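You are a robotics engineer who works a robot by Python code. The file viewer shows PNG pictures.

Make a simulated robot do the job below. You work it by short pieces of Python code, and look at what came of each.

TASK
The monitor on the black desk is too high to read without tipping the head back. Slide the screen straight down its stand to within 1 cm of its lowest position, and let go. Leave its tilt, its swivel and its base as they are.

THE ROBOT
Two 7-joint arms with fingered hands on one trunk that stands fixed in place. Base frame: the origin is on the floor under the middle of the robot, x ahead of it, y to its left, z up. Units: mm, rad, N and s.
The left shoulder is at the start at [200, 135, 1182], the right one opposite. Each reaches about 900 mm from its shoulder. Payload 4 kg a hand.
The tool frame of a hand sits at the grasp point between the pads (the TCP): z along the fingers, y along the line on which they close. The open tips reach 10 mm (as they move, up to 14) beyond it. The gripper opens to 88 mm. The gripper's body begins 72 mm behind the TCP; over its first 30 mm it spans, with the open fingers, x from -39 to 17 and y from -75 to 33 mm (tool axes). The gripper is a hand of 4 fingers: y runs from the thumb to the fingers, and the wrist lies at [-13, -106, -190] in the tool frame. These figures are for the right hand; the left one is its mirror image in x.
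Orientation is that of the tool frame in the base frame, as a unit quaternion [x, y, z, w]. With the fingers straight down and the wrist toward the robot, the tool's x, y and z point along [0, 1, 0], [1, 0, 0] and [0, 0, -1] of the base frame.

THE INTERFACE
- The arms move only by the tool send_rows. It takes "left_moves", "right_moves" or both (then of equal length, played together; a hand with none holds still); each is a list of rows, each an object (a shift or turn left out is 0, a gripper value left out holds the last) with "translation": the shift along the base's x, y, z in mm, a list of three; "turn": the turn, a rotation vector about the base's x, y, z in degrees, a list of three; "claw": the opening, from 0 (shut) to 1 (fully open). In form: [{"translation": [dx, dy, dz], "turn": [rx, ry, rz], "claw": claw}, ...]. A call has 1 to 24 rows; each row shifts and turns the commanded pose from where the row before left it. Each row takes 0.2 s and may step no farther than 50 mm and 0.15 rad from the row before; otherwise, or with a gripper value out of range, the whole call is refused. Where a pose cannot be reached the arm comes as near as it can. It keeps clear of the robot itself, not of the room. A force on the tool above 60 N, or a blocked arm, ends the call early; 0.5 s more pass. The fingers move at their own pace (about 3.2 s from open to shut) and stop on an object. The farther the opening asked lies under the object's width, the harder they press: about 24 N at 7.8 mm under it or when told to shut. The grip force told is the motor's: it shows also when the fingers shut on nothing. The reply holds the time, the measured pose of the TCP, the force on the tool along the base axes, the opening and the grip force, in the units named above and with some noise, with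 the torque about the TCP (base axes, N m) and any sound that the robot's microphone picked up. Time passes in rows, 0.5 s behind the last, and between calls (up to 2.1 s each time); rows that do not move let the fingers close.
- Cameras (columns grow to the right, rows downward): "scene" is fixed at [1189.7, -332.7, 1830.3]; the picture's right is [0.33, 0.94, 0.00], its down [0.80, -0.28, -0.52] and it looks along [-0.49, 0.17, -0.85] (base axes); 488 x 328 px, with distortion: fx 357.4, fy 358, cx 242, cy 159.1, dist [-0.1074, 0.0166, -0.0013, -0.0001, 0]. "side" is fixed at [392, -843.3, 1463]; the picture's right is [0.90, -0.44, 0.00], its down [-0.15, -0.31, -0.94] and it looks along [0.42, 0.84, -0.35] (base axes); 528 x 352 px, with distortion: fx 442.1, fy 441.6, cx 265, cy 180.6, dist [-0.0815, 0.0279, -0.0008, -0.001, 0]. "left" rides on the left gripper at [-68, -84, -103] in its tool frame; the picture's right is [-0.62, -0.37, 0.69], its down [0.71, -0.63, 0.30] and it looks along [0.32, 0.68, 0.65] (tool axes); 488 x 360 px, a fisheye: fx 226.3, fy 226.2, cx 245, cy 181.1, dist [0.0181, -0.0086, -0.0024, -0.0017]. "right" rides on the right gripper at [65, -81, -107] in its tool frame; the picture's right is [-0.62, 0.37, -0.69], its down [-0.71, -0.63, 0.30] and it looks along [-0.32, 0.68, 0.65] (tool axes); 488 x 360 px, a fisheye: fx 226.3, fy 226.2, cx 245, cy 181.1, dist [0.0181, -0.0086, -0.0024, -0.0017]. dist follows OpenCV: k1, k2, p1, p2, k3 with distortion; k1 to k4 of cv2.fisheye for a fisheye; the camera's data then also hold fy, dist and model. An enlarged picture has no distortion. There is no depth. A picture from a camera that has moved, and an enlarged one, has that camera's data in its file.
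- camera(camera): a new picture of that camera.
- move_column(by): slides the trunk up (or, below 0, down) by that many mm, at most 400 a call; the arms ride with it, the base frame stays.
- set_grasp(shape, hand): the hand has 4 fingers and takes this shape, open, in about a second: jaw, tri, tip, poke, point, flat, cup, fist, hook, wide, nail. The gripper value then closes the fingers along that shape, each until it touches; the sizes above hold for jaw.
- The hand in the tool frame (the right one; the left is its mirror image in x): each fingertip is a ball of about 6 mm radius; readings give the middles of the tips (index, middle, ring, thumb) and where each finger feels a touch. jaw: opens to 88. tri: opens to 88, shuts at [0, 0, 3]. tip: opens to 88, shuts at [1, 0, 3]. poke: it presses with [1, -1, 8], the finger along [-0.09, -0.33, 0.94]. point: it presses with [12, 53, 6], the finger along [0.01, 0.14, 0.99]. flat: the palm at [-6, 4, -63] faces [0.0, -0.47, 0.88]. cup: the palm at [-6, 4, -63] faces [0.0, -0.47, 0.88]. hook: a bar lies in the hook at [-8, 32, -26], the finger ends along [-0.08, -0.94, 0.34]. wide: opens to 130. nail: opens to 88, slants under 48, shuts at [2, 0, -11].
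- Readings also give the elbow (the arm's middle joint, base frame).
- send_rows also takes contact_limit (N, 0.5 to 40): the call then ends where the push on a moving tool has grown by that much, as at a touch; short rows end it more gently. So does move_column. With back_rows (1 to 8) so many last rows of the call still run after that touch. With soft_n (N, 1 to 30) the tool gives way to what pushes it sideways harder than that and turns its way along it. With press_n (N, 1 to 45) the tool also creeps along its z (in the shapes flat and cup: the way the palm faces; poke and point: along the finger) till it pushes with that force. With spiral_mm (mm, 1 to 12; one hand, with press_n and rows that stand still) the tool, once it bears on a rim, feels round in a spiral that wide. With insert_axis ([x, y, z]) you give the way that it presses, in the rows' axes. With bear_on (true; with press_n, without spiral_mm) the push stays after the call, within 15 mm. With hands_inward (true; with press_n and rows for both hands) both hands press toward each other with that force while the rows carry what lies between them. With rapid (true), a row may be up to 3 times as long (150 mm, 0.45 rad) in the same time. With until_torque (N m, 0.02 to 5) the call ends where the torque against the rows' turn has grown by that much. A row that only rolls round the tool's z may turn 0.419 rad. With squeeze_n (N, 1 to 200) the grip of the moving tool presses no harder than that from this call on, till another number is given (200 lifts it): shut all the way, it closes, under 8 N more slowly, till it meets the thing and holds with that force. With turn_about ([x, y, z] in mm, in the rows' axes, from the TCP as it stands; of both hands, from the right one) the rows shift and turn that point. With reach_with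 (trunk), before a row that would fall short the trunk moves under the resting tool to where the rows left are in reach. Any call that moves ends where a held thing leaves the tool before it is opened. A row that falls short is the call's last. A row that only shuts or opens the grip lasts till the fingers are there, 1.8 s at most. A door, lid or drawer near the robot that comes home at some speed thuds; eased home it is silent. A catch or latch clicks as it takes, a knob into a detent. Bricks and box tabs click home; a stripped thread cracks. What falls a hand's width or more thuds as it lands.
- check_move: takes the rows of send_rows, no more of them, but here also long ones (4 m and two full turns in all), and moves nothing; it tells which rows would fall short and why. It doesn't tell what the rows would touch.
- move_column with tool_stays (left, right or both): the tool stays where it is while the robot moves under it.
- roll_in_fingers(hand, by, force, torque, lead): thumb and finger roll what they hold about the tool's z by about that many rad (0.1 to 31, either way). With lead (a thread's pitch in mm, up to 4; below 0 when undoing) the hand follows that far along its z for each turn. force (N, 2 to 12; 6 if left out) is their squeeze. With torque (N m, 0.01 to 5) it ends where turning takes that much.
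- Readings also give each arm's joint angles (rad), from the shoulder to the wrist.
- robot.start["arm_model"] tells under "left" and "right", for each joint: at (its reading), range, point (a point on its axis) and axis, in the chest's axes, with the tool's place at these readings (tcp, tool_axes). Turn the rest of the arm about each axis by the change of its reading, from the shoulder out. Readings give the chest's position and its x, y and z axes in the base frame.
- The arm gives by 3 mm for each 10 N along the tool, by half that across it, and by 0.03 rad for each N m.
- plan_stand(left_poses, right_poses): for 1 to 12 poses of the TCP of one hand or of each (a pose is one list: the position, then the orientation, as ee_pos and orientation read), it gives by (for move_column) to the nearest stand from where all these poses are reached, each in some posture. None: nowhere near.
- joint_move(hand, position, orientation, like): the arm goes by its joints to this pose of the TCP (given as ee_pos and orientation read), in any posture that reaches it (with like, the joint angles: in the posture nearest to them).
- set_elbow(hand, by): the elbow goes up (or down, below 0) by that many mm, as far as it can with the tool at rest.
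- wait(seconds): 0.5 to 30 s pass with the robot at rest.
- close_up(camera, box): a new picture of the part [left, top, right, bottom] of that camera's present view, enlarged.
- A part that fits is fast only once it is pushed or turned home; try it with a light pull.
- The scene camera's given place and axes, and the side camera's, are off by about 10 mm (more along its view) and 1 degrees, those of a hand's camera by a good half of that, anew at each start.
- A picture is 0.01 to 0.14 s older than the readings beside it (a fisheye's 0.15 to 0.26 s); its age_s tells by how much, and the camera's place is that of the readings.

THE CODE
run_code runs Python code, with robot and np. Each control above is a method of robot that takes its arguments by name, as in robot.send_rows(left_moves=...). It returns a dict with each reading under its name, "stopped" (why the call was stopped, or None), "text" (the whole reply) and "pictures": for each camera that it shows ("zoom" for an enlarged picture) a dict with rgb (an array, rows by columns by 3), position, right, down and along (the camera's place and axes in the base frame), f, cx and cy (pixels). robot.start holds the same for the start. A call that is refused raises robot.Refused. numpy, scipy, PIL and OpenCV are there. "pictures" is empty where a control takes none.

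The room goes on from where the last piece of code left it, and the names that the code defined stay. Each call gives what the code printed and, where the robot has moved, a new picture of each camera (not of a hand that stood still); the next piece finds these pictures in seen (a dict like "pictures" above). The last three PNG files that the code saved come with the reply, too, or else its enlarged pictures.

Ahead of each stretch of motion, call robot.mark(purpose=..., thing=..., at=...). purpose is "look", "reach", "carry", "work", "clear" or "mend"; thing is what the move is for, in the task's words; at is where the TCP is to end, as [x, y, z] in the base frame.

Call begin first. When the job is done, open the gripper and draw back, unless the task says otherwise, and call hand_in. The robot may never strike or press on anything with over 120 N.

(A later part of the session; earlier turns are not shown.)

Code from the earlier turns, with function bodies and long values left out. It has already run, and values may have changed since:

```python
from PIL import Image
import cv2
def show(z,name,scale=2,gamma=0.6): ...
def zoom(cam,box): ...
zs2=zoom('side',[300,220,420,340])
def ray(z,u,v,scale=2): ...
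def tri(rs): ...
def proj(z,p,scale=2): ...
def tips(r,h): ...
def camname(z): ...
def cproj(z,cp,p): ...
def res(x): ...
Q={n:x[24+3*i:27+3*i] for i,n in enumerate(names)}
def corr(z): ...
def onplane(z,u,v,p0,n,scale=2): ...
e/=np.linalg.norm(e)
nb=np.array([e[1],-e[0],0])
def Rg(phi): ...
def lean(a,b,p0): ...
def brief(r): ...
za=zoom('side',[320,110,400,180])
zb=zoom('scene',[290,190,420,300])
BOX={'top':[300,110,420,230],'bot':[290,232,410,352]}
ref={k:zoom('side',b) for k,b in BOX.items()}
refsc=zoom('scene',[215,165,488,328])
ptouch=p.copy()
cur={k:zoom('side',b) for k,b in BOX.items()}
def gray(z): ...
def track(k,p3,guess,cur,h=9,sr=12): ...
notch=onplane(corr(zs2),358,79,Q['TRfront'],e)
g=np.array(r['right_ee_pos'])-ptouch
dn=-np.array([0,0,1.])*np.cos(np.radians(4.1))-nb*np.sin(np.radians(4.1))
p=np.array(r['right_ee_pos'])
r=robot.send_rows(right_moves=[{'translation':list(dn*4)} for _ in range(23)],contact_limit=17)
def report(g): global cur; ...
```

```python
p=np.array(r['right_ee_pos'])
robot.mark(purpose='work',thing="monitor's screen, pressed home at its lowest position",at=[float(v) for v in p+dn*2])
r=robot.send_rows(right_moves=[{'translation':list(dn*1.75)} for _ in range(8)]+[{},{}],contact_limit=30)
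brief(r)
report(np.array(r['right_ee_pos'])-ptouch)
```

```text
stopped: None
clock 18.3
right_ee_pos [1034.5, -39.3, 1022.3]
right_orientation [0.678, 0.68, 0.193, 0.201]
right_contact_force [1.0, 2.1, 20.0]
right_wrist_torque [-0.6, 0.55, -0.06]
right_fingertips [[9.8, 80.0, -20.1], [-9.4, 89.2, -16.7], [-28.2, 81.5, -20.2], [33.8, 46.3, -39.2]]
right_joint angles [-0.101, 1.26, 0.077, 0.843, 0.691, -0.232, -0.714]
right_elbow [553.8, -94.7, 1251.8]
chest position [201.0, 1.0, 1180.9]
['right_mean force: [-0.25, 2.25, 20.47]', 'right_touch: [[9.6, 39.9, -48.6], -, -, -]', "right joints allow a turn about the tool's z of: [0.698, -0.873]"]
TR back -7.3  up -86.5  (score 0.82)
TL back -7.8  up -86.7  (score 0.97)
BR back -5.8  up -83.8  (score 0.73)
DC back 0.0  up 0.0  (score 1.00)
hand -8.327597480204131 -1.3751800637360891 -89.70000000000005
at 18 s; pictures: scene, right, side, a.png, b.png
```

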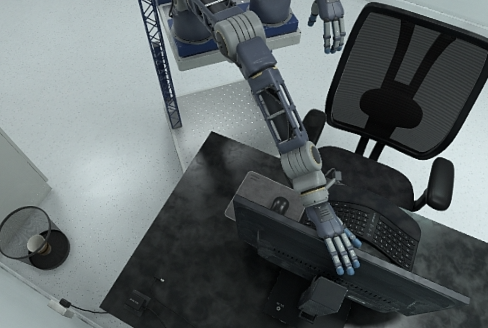

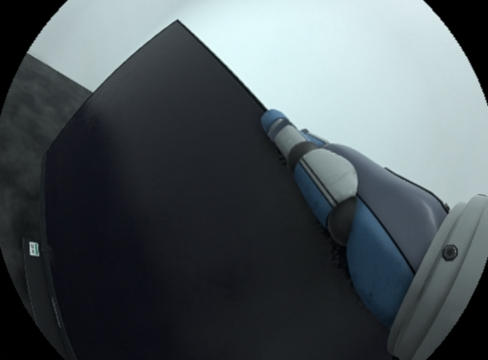

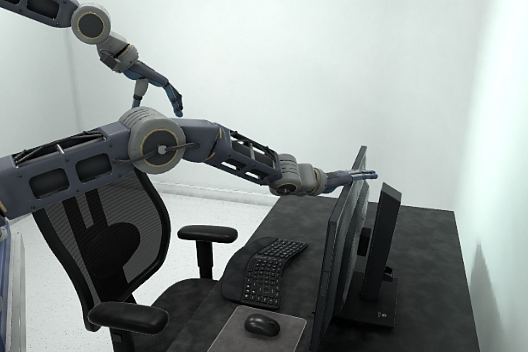

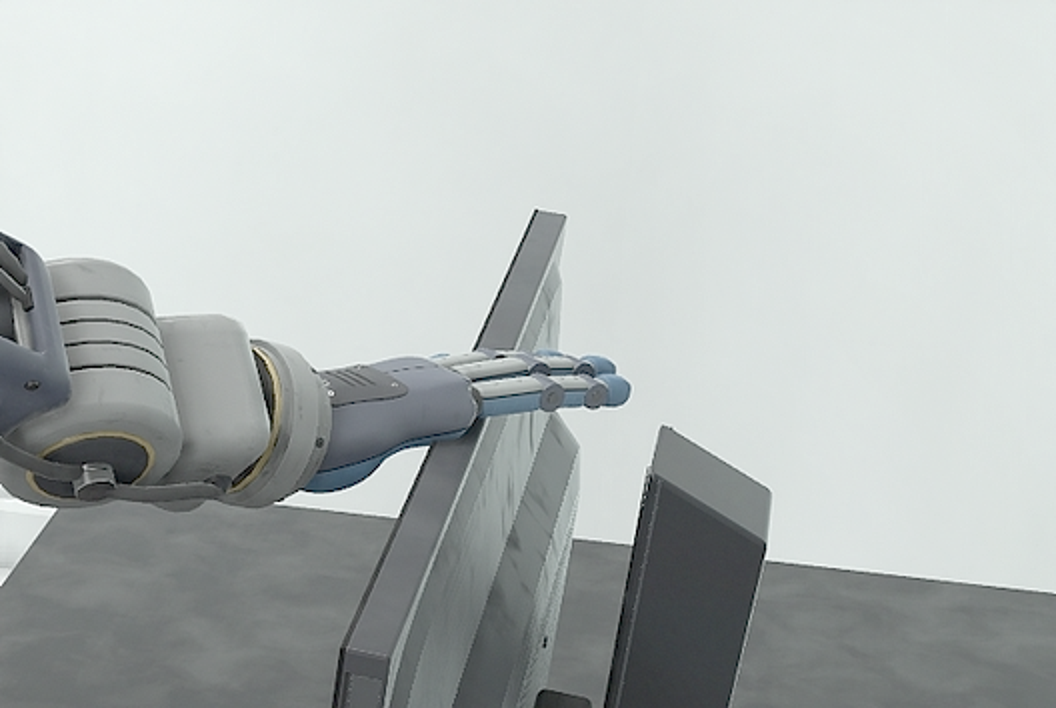

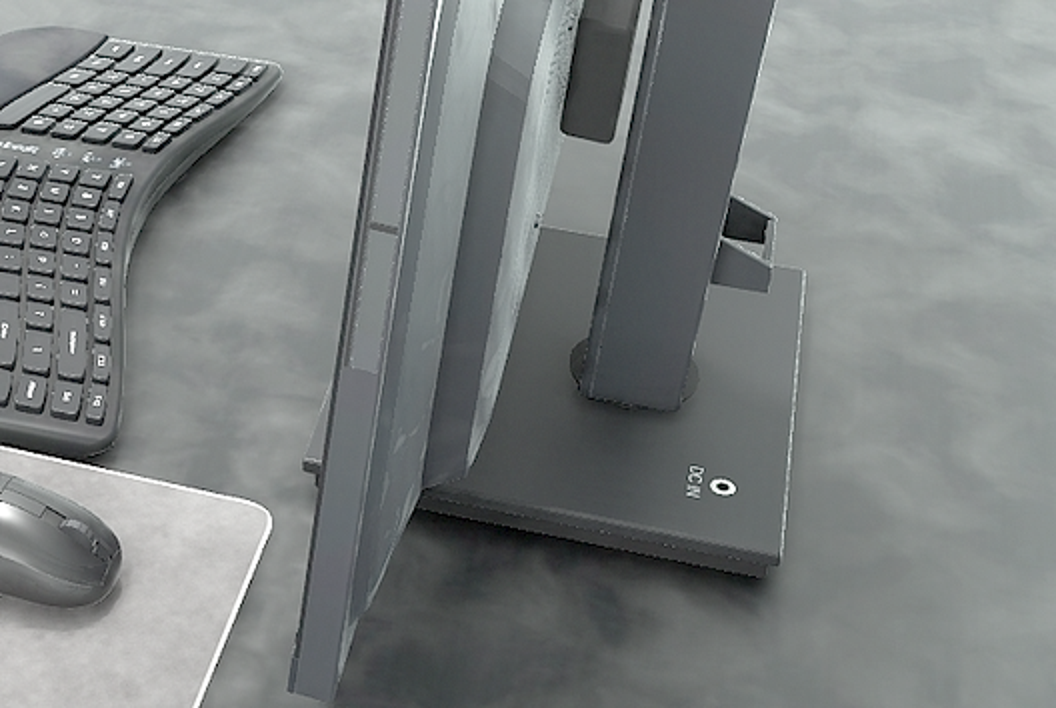

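```python
p=np.array(r['right_ee_pos'])
back=np.array([-0.888,-0.46,0])
rows=[{'translation':list(-dn*d)} for d in [4,7,11,16,20]]
rows+=[{'translation':list(back*b+np.array([0,0,u]))} for b,u in [(8,22),(20,20),(32,16),(42,12),(45,8),(42,5),(32,3),(20,1),(8,0)]]
end=p+dn*14+np.sum([q['translation'] for q in rows],axis=0)
chk=robot.check_move(right_moves=rows)['text'];print(chk,end)
if chk.startswith('every row'):
    robot.mark(purpose='clear',thing="monitor's screen",at=[float(v) for v in end])
    r=robot.send_rows(right_moves=rows);brief(r)
    report(dn*87)
    zfin=zoom('scene',[215,165,488,328])
    Image.fromarray((((np.vstack([refsc['rgb'],zfin['rgb']])/255.)**0.6)*255).astype(np.uint8)).resize((976,1308),Image.BICUBIC).save('c.png')
```

```text
every row is in reach
right fingertips at the last pose, as now bent (base frame): [[874.0, -145.0, 1213.0], [883.0, -164.0, 1215.0], [876.0, -183.0, 1214.0], [836.0, -121.0, 1211.0]] [ 815.58498836 -156.09163288 1153.18739445]
stopped: None
clock 22.2
right_ee_pos [817.8, -153.6, 1151.5]
right_orientation [0.678, 0.68, 0.199, 0.195]
right_contact_force [-0.8, 0.1, 1.0]
right_wrist_torque [0.02, -0.01, -0.01]
right_fingertips [[9.6, 82.2, -21.0], [-9.4, 89.2, -16.7], [-28.2, 81.5, -20.2], [33.8, 46.3, -39.2]]
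right_joint angles [0.522, 0.541, 0.564, 1.995, 0.134, -0.545, -0.384]
right_elbow [394.6, -223.4, 1474.8]
chest position [201.5, 0.7, 1180.4]
["right joints allow a turn about the tool's z of: [5.934, -3.665]"]
TR back -7.3  up -86.5  (score 0.84)
TL back -7.9  up -86.7  (score 0.97)
BR back -5.8  up -83.8  (score 0.72)
DC back 0.0  up 0.0  (score 1.00)
hand -6.220277656943675 -9.03947251699664e-17 -86.77734811499212
at 22 s; pictures: scene, right, side, a.png, b.png, c.png
```

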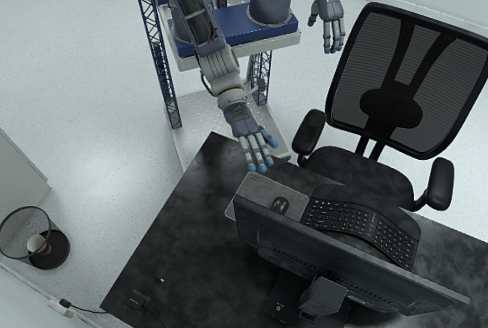

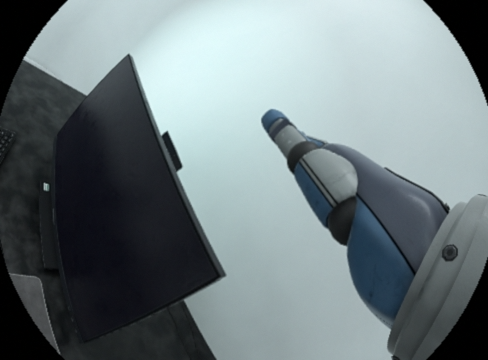

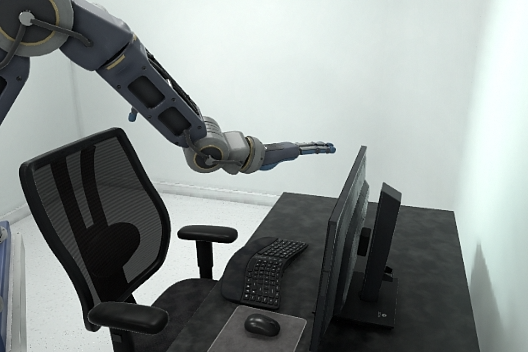

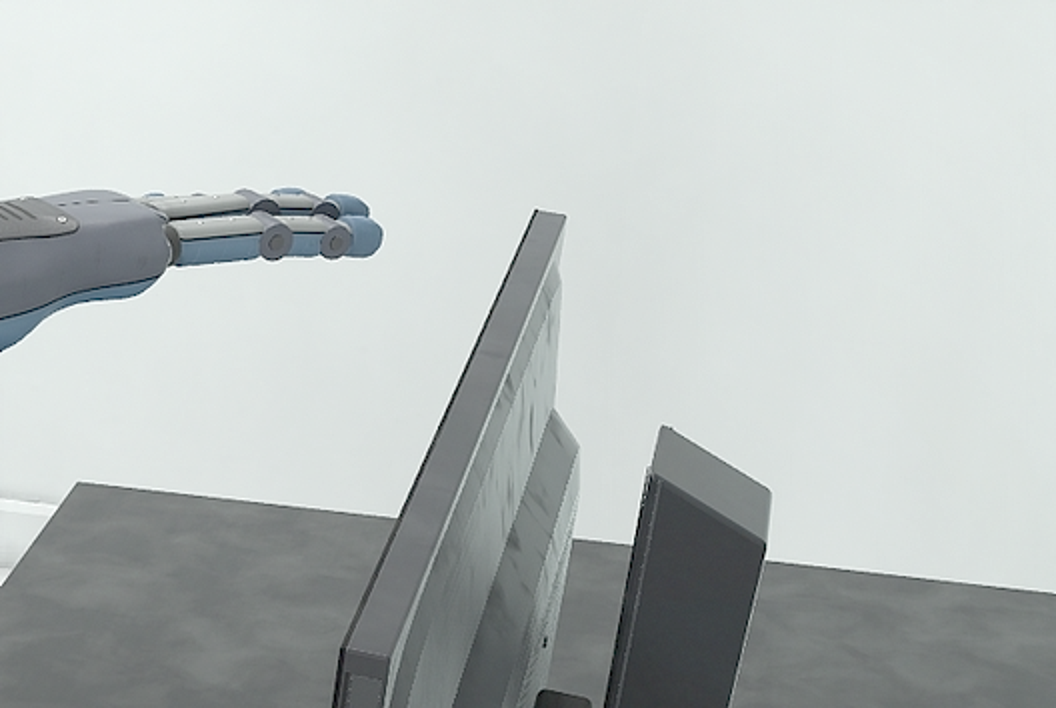

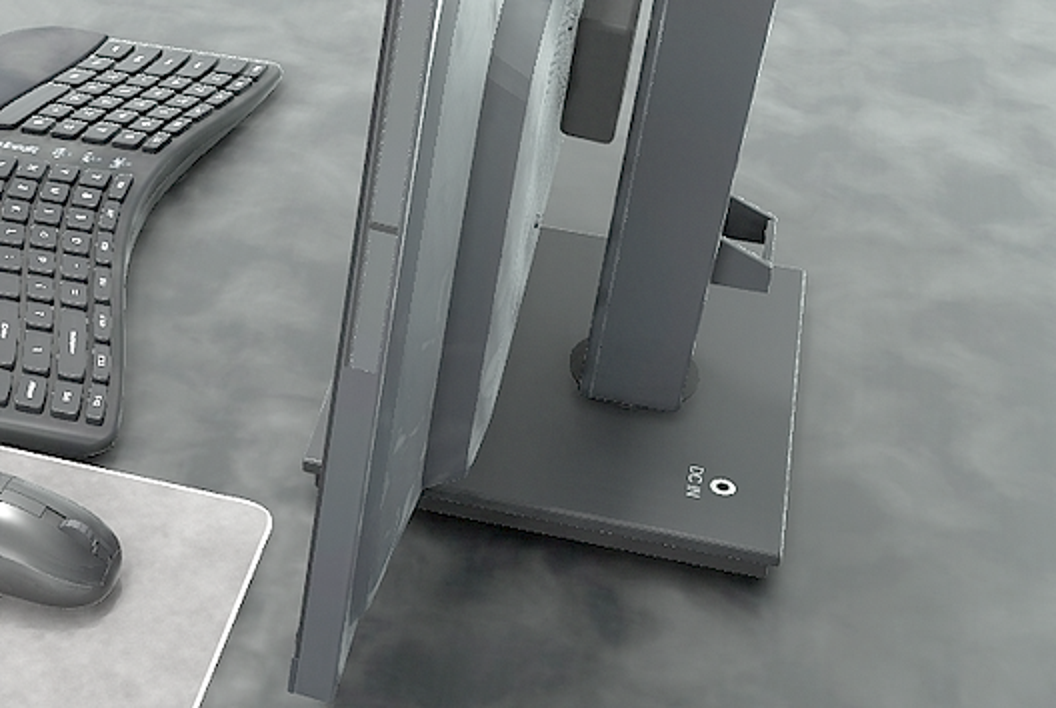

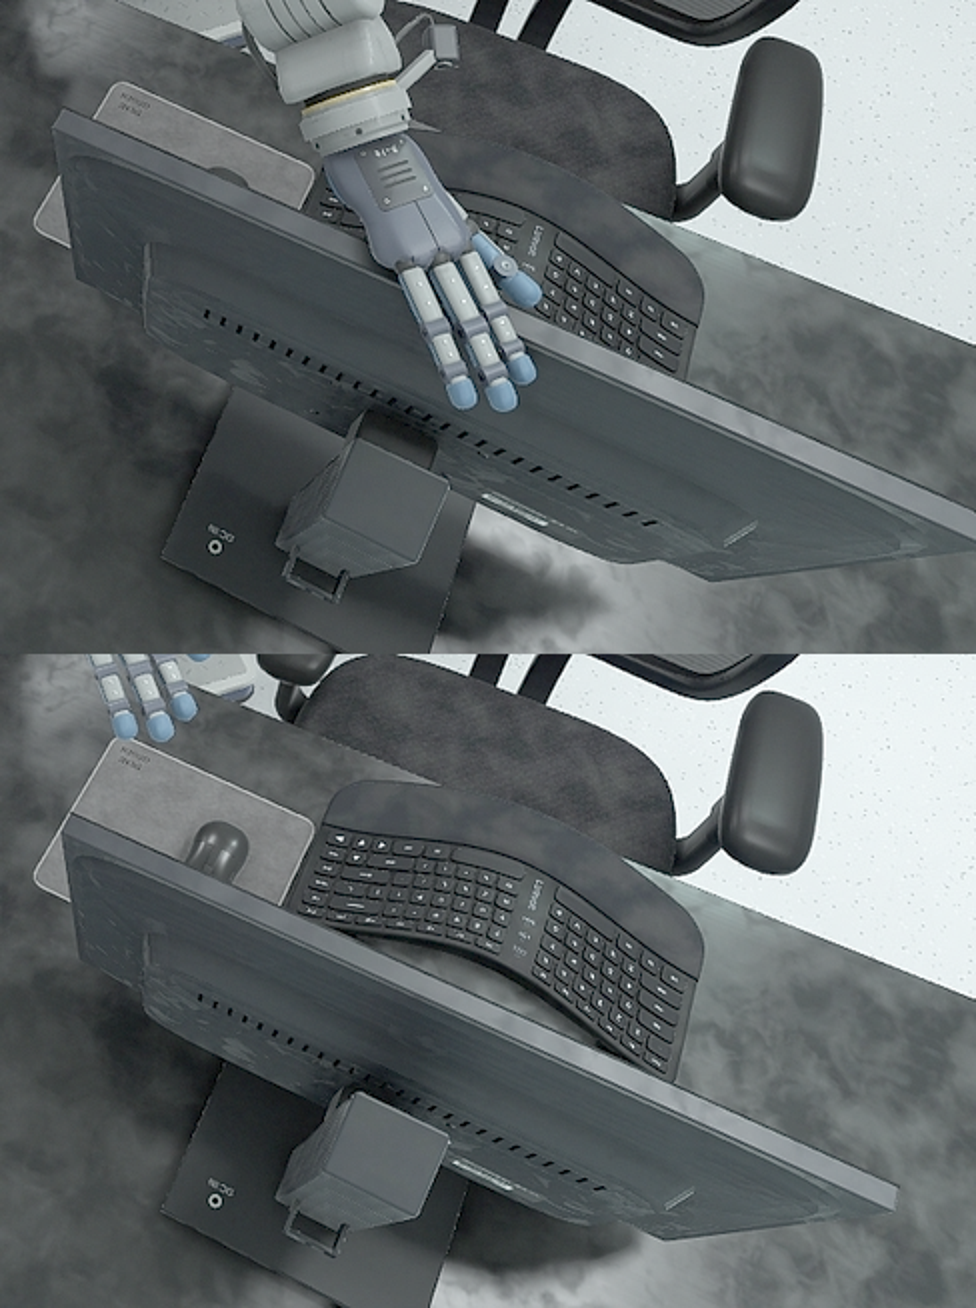

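```python
zz=zoom('left',[235,70,405,190]);show(zz,'a.png',gamma=0.55)
```

```text
at 22 s; pictures: a.png
```

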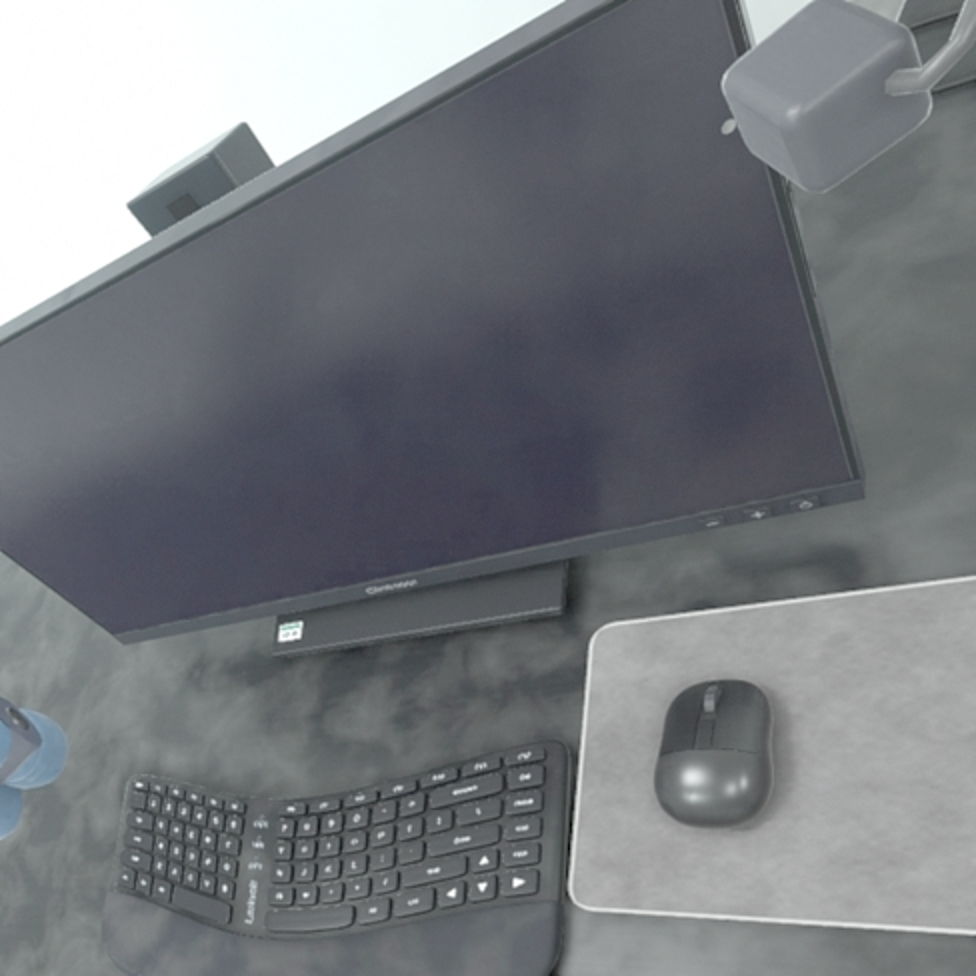

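Request:
hand_in()

```text
Handed in.
```

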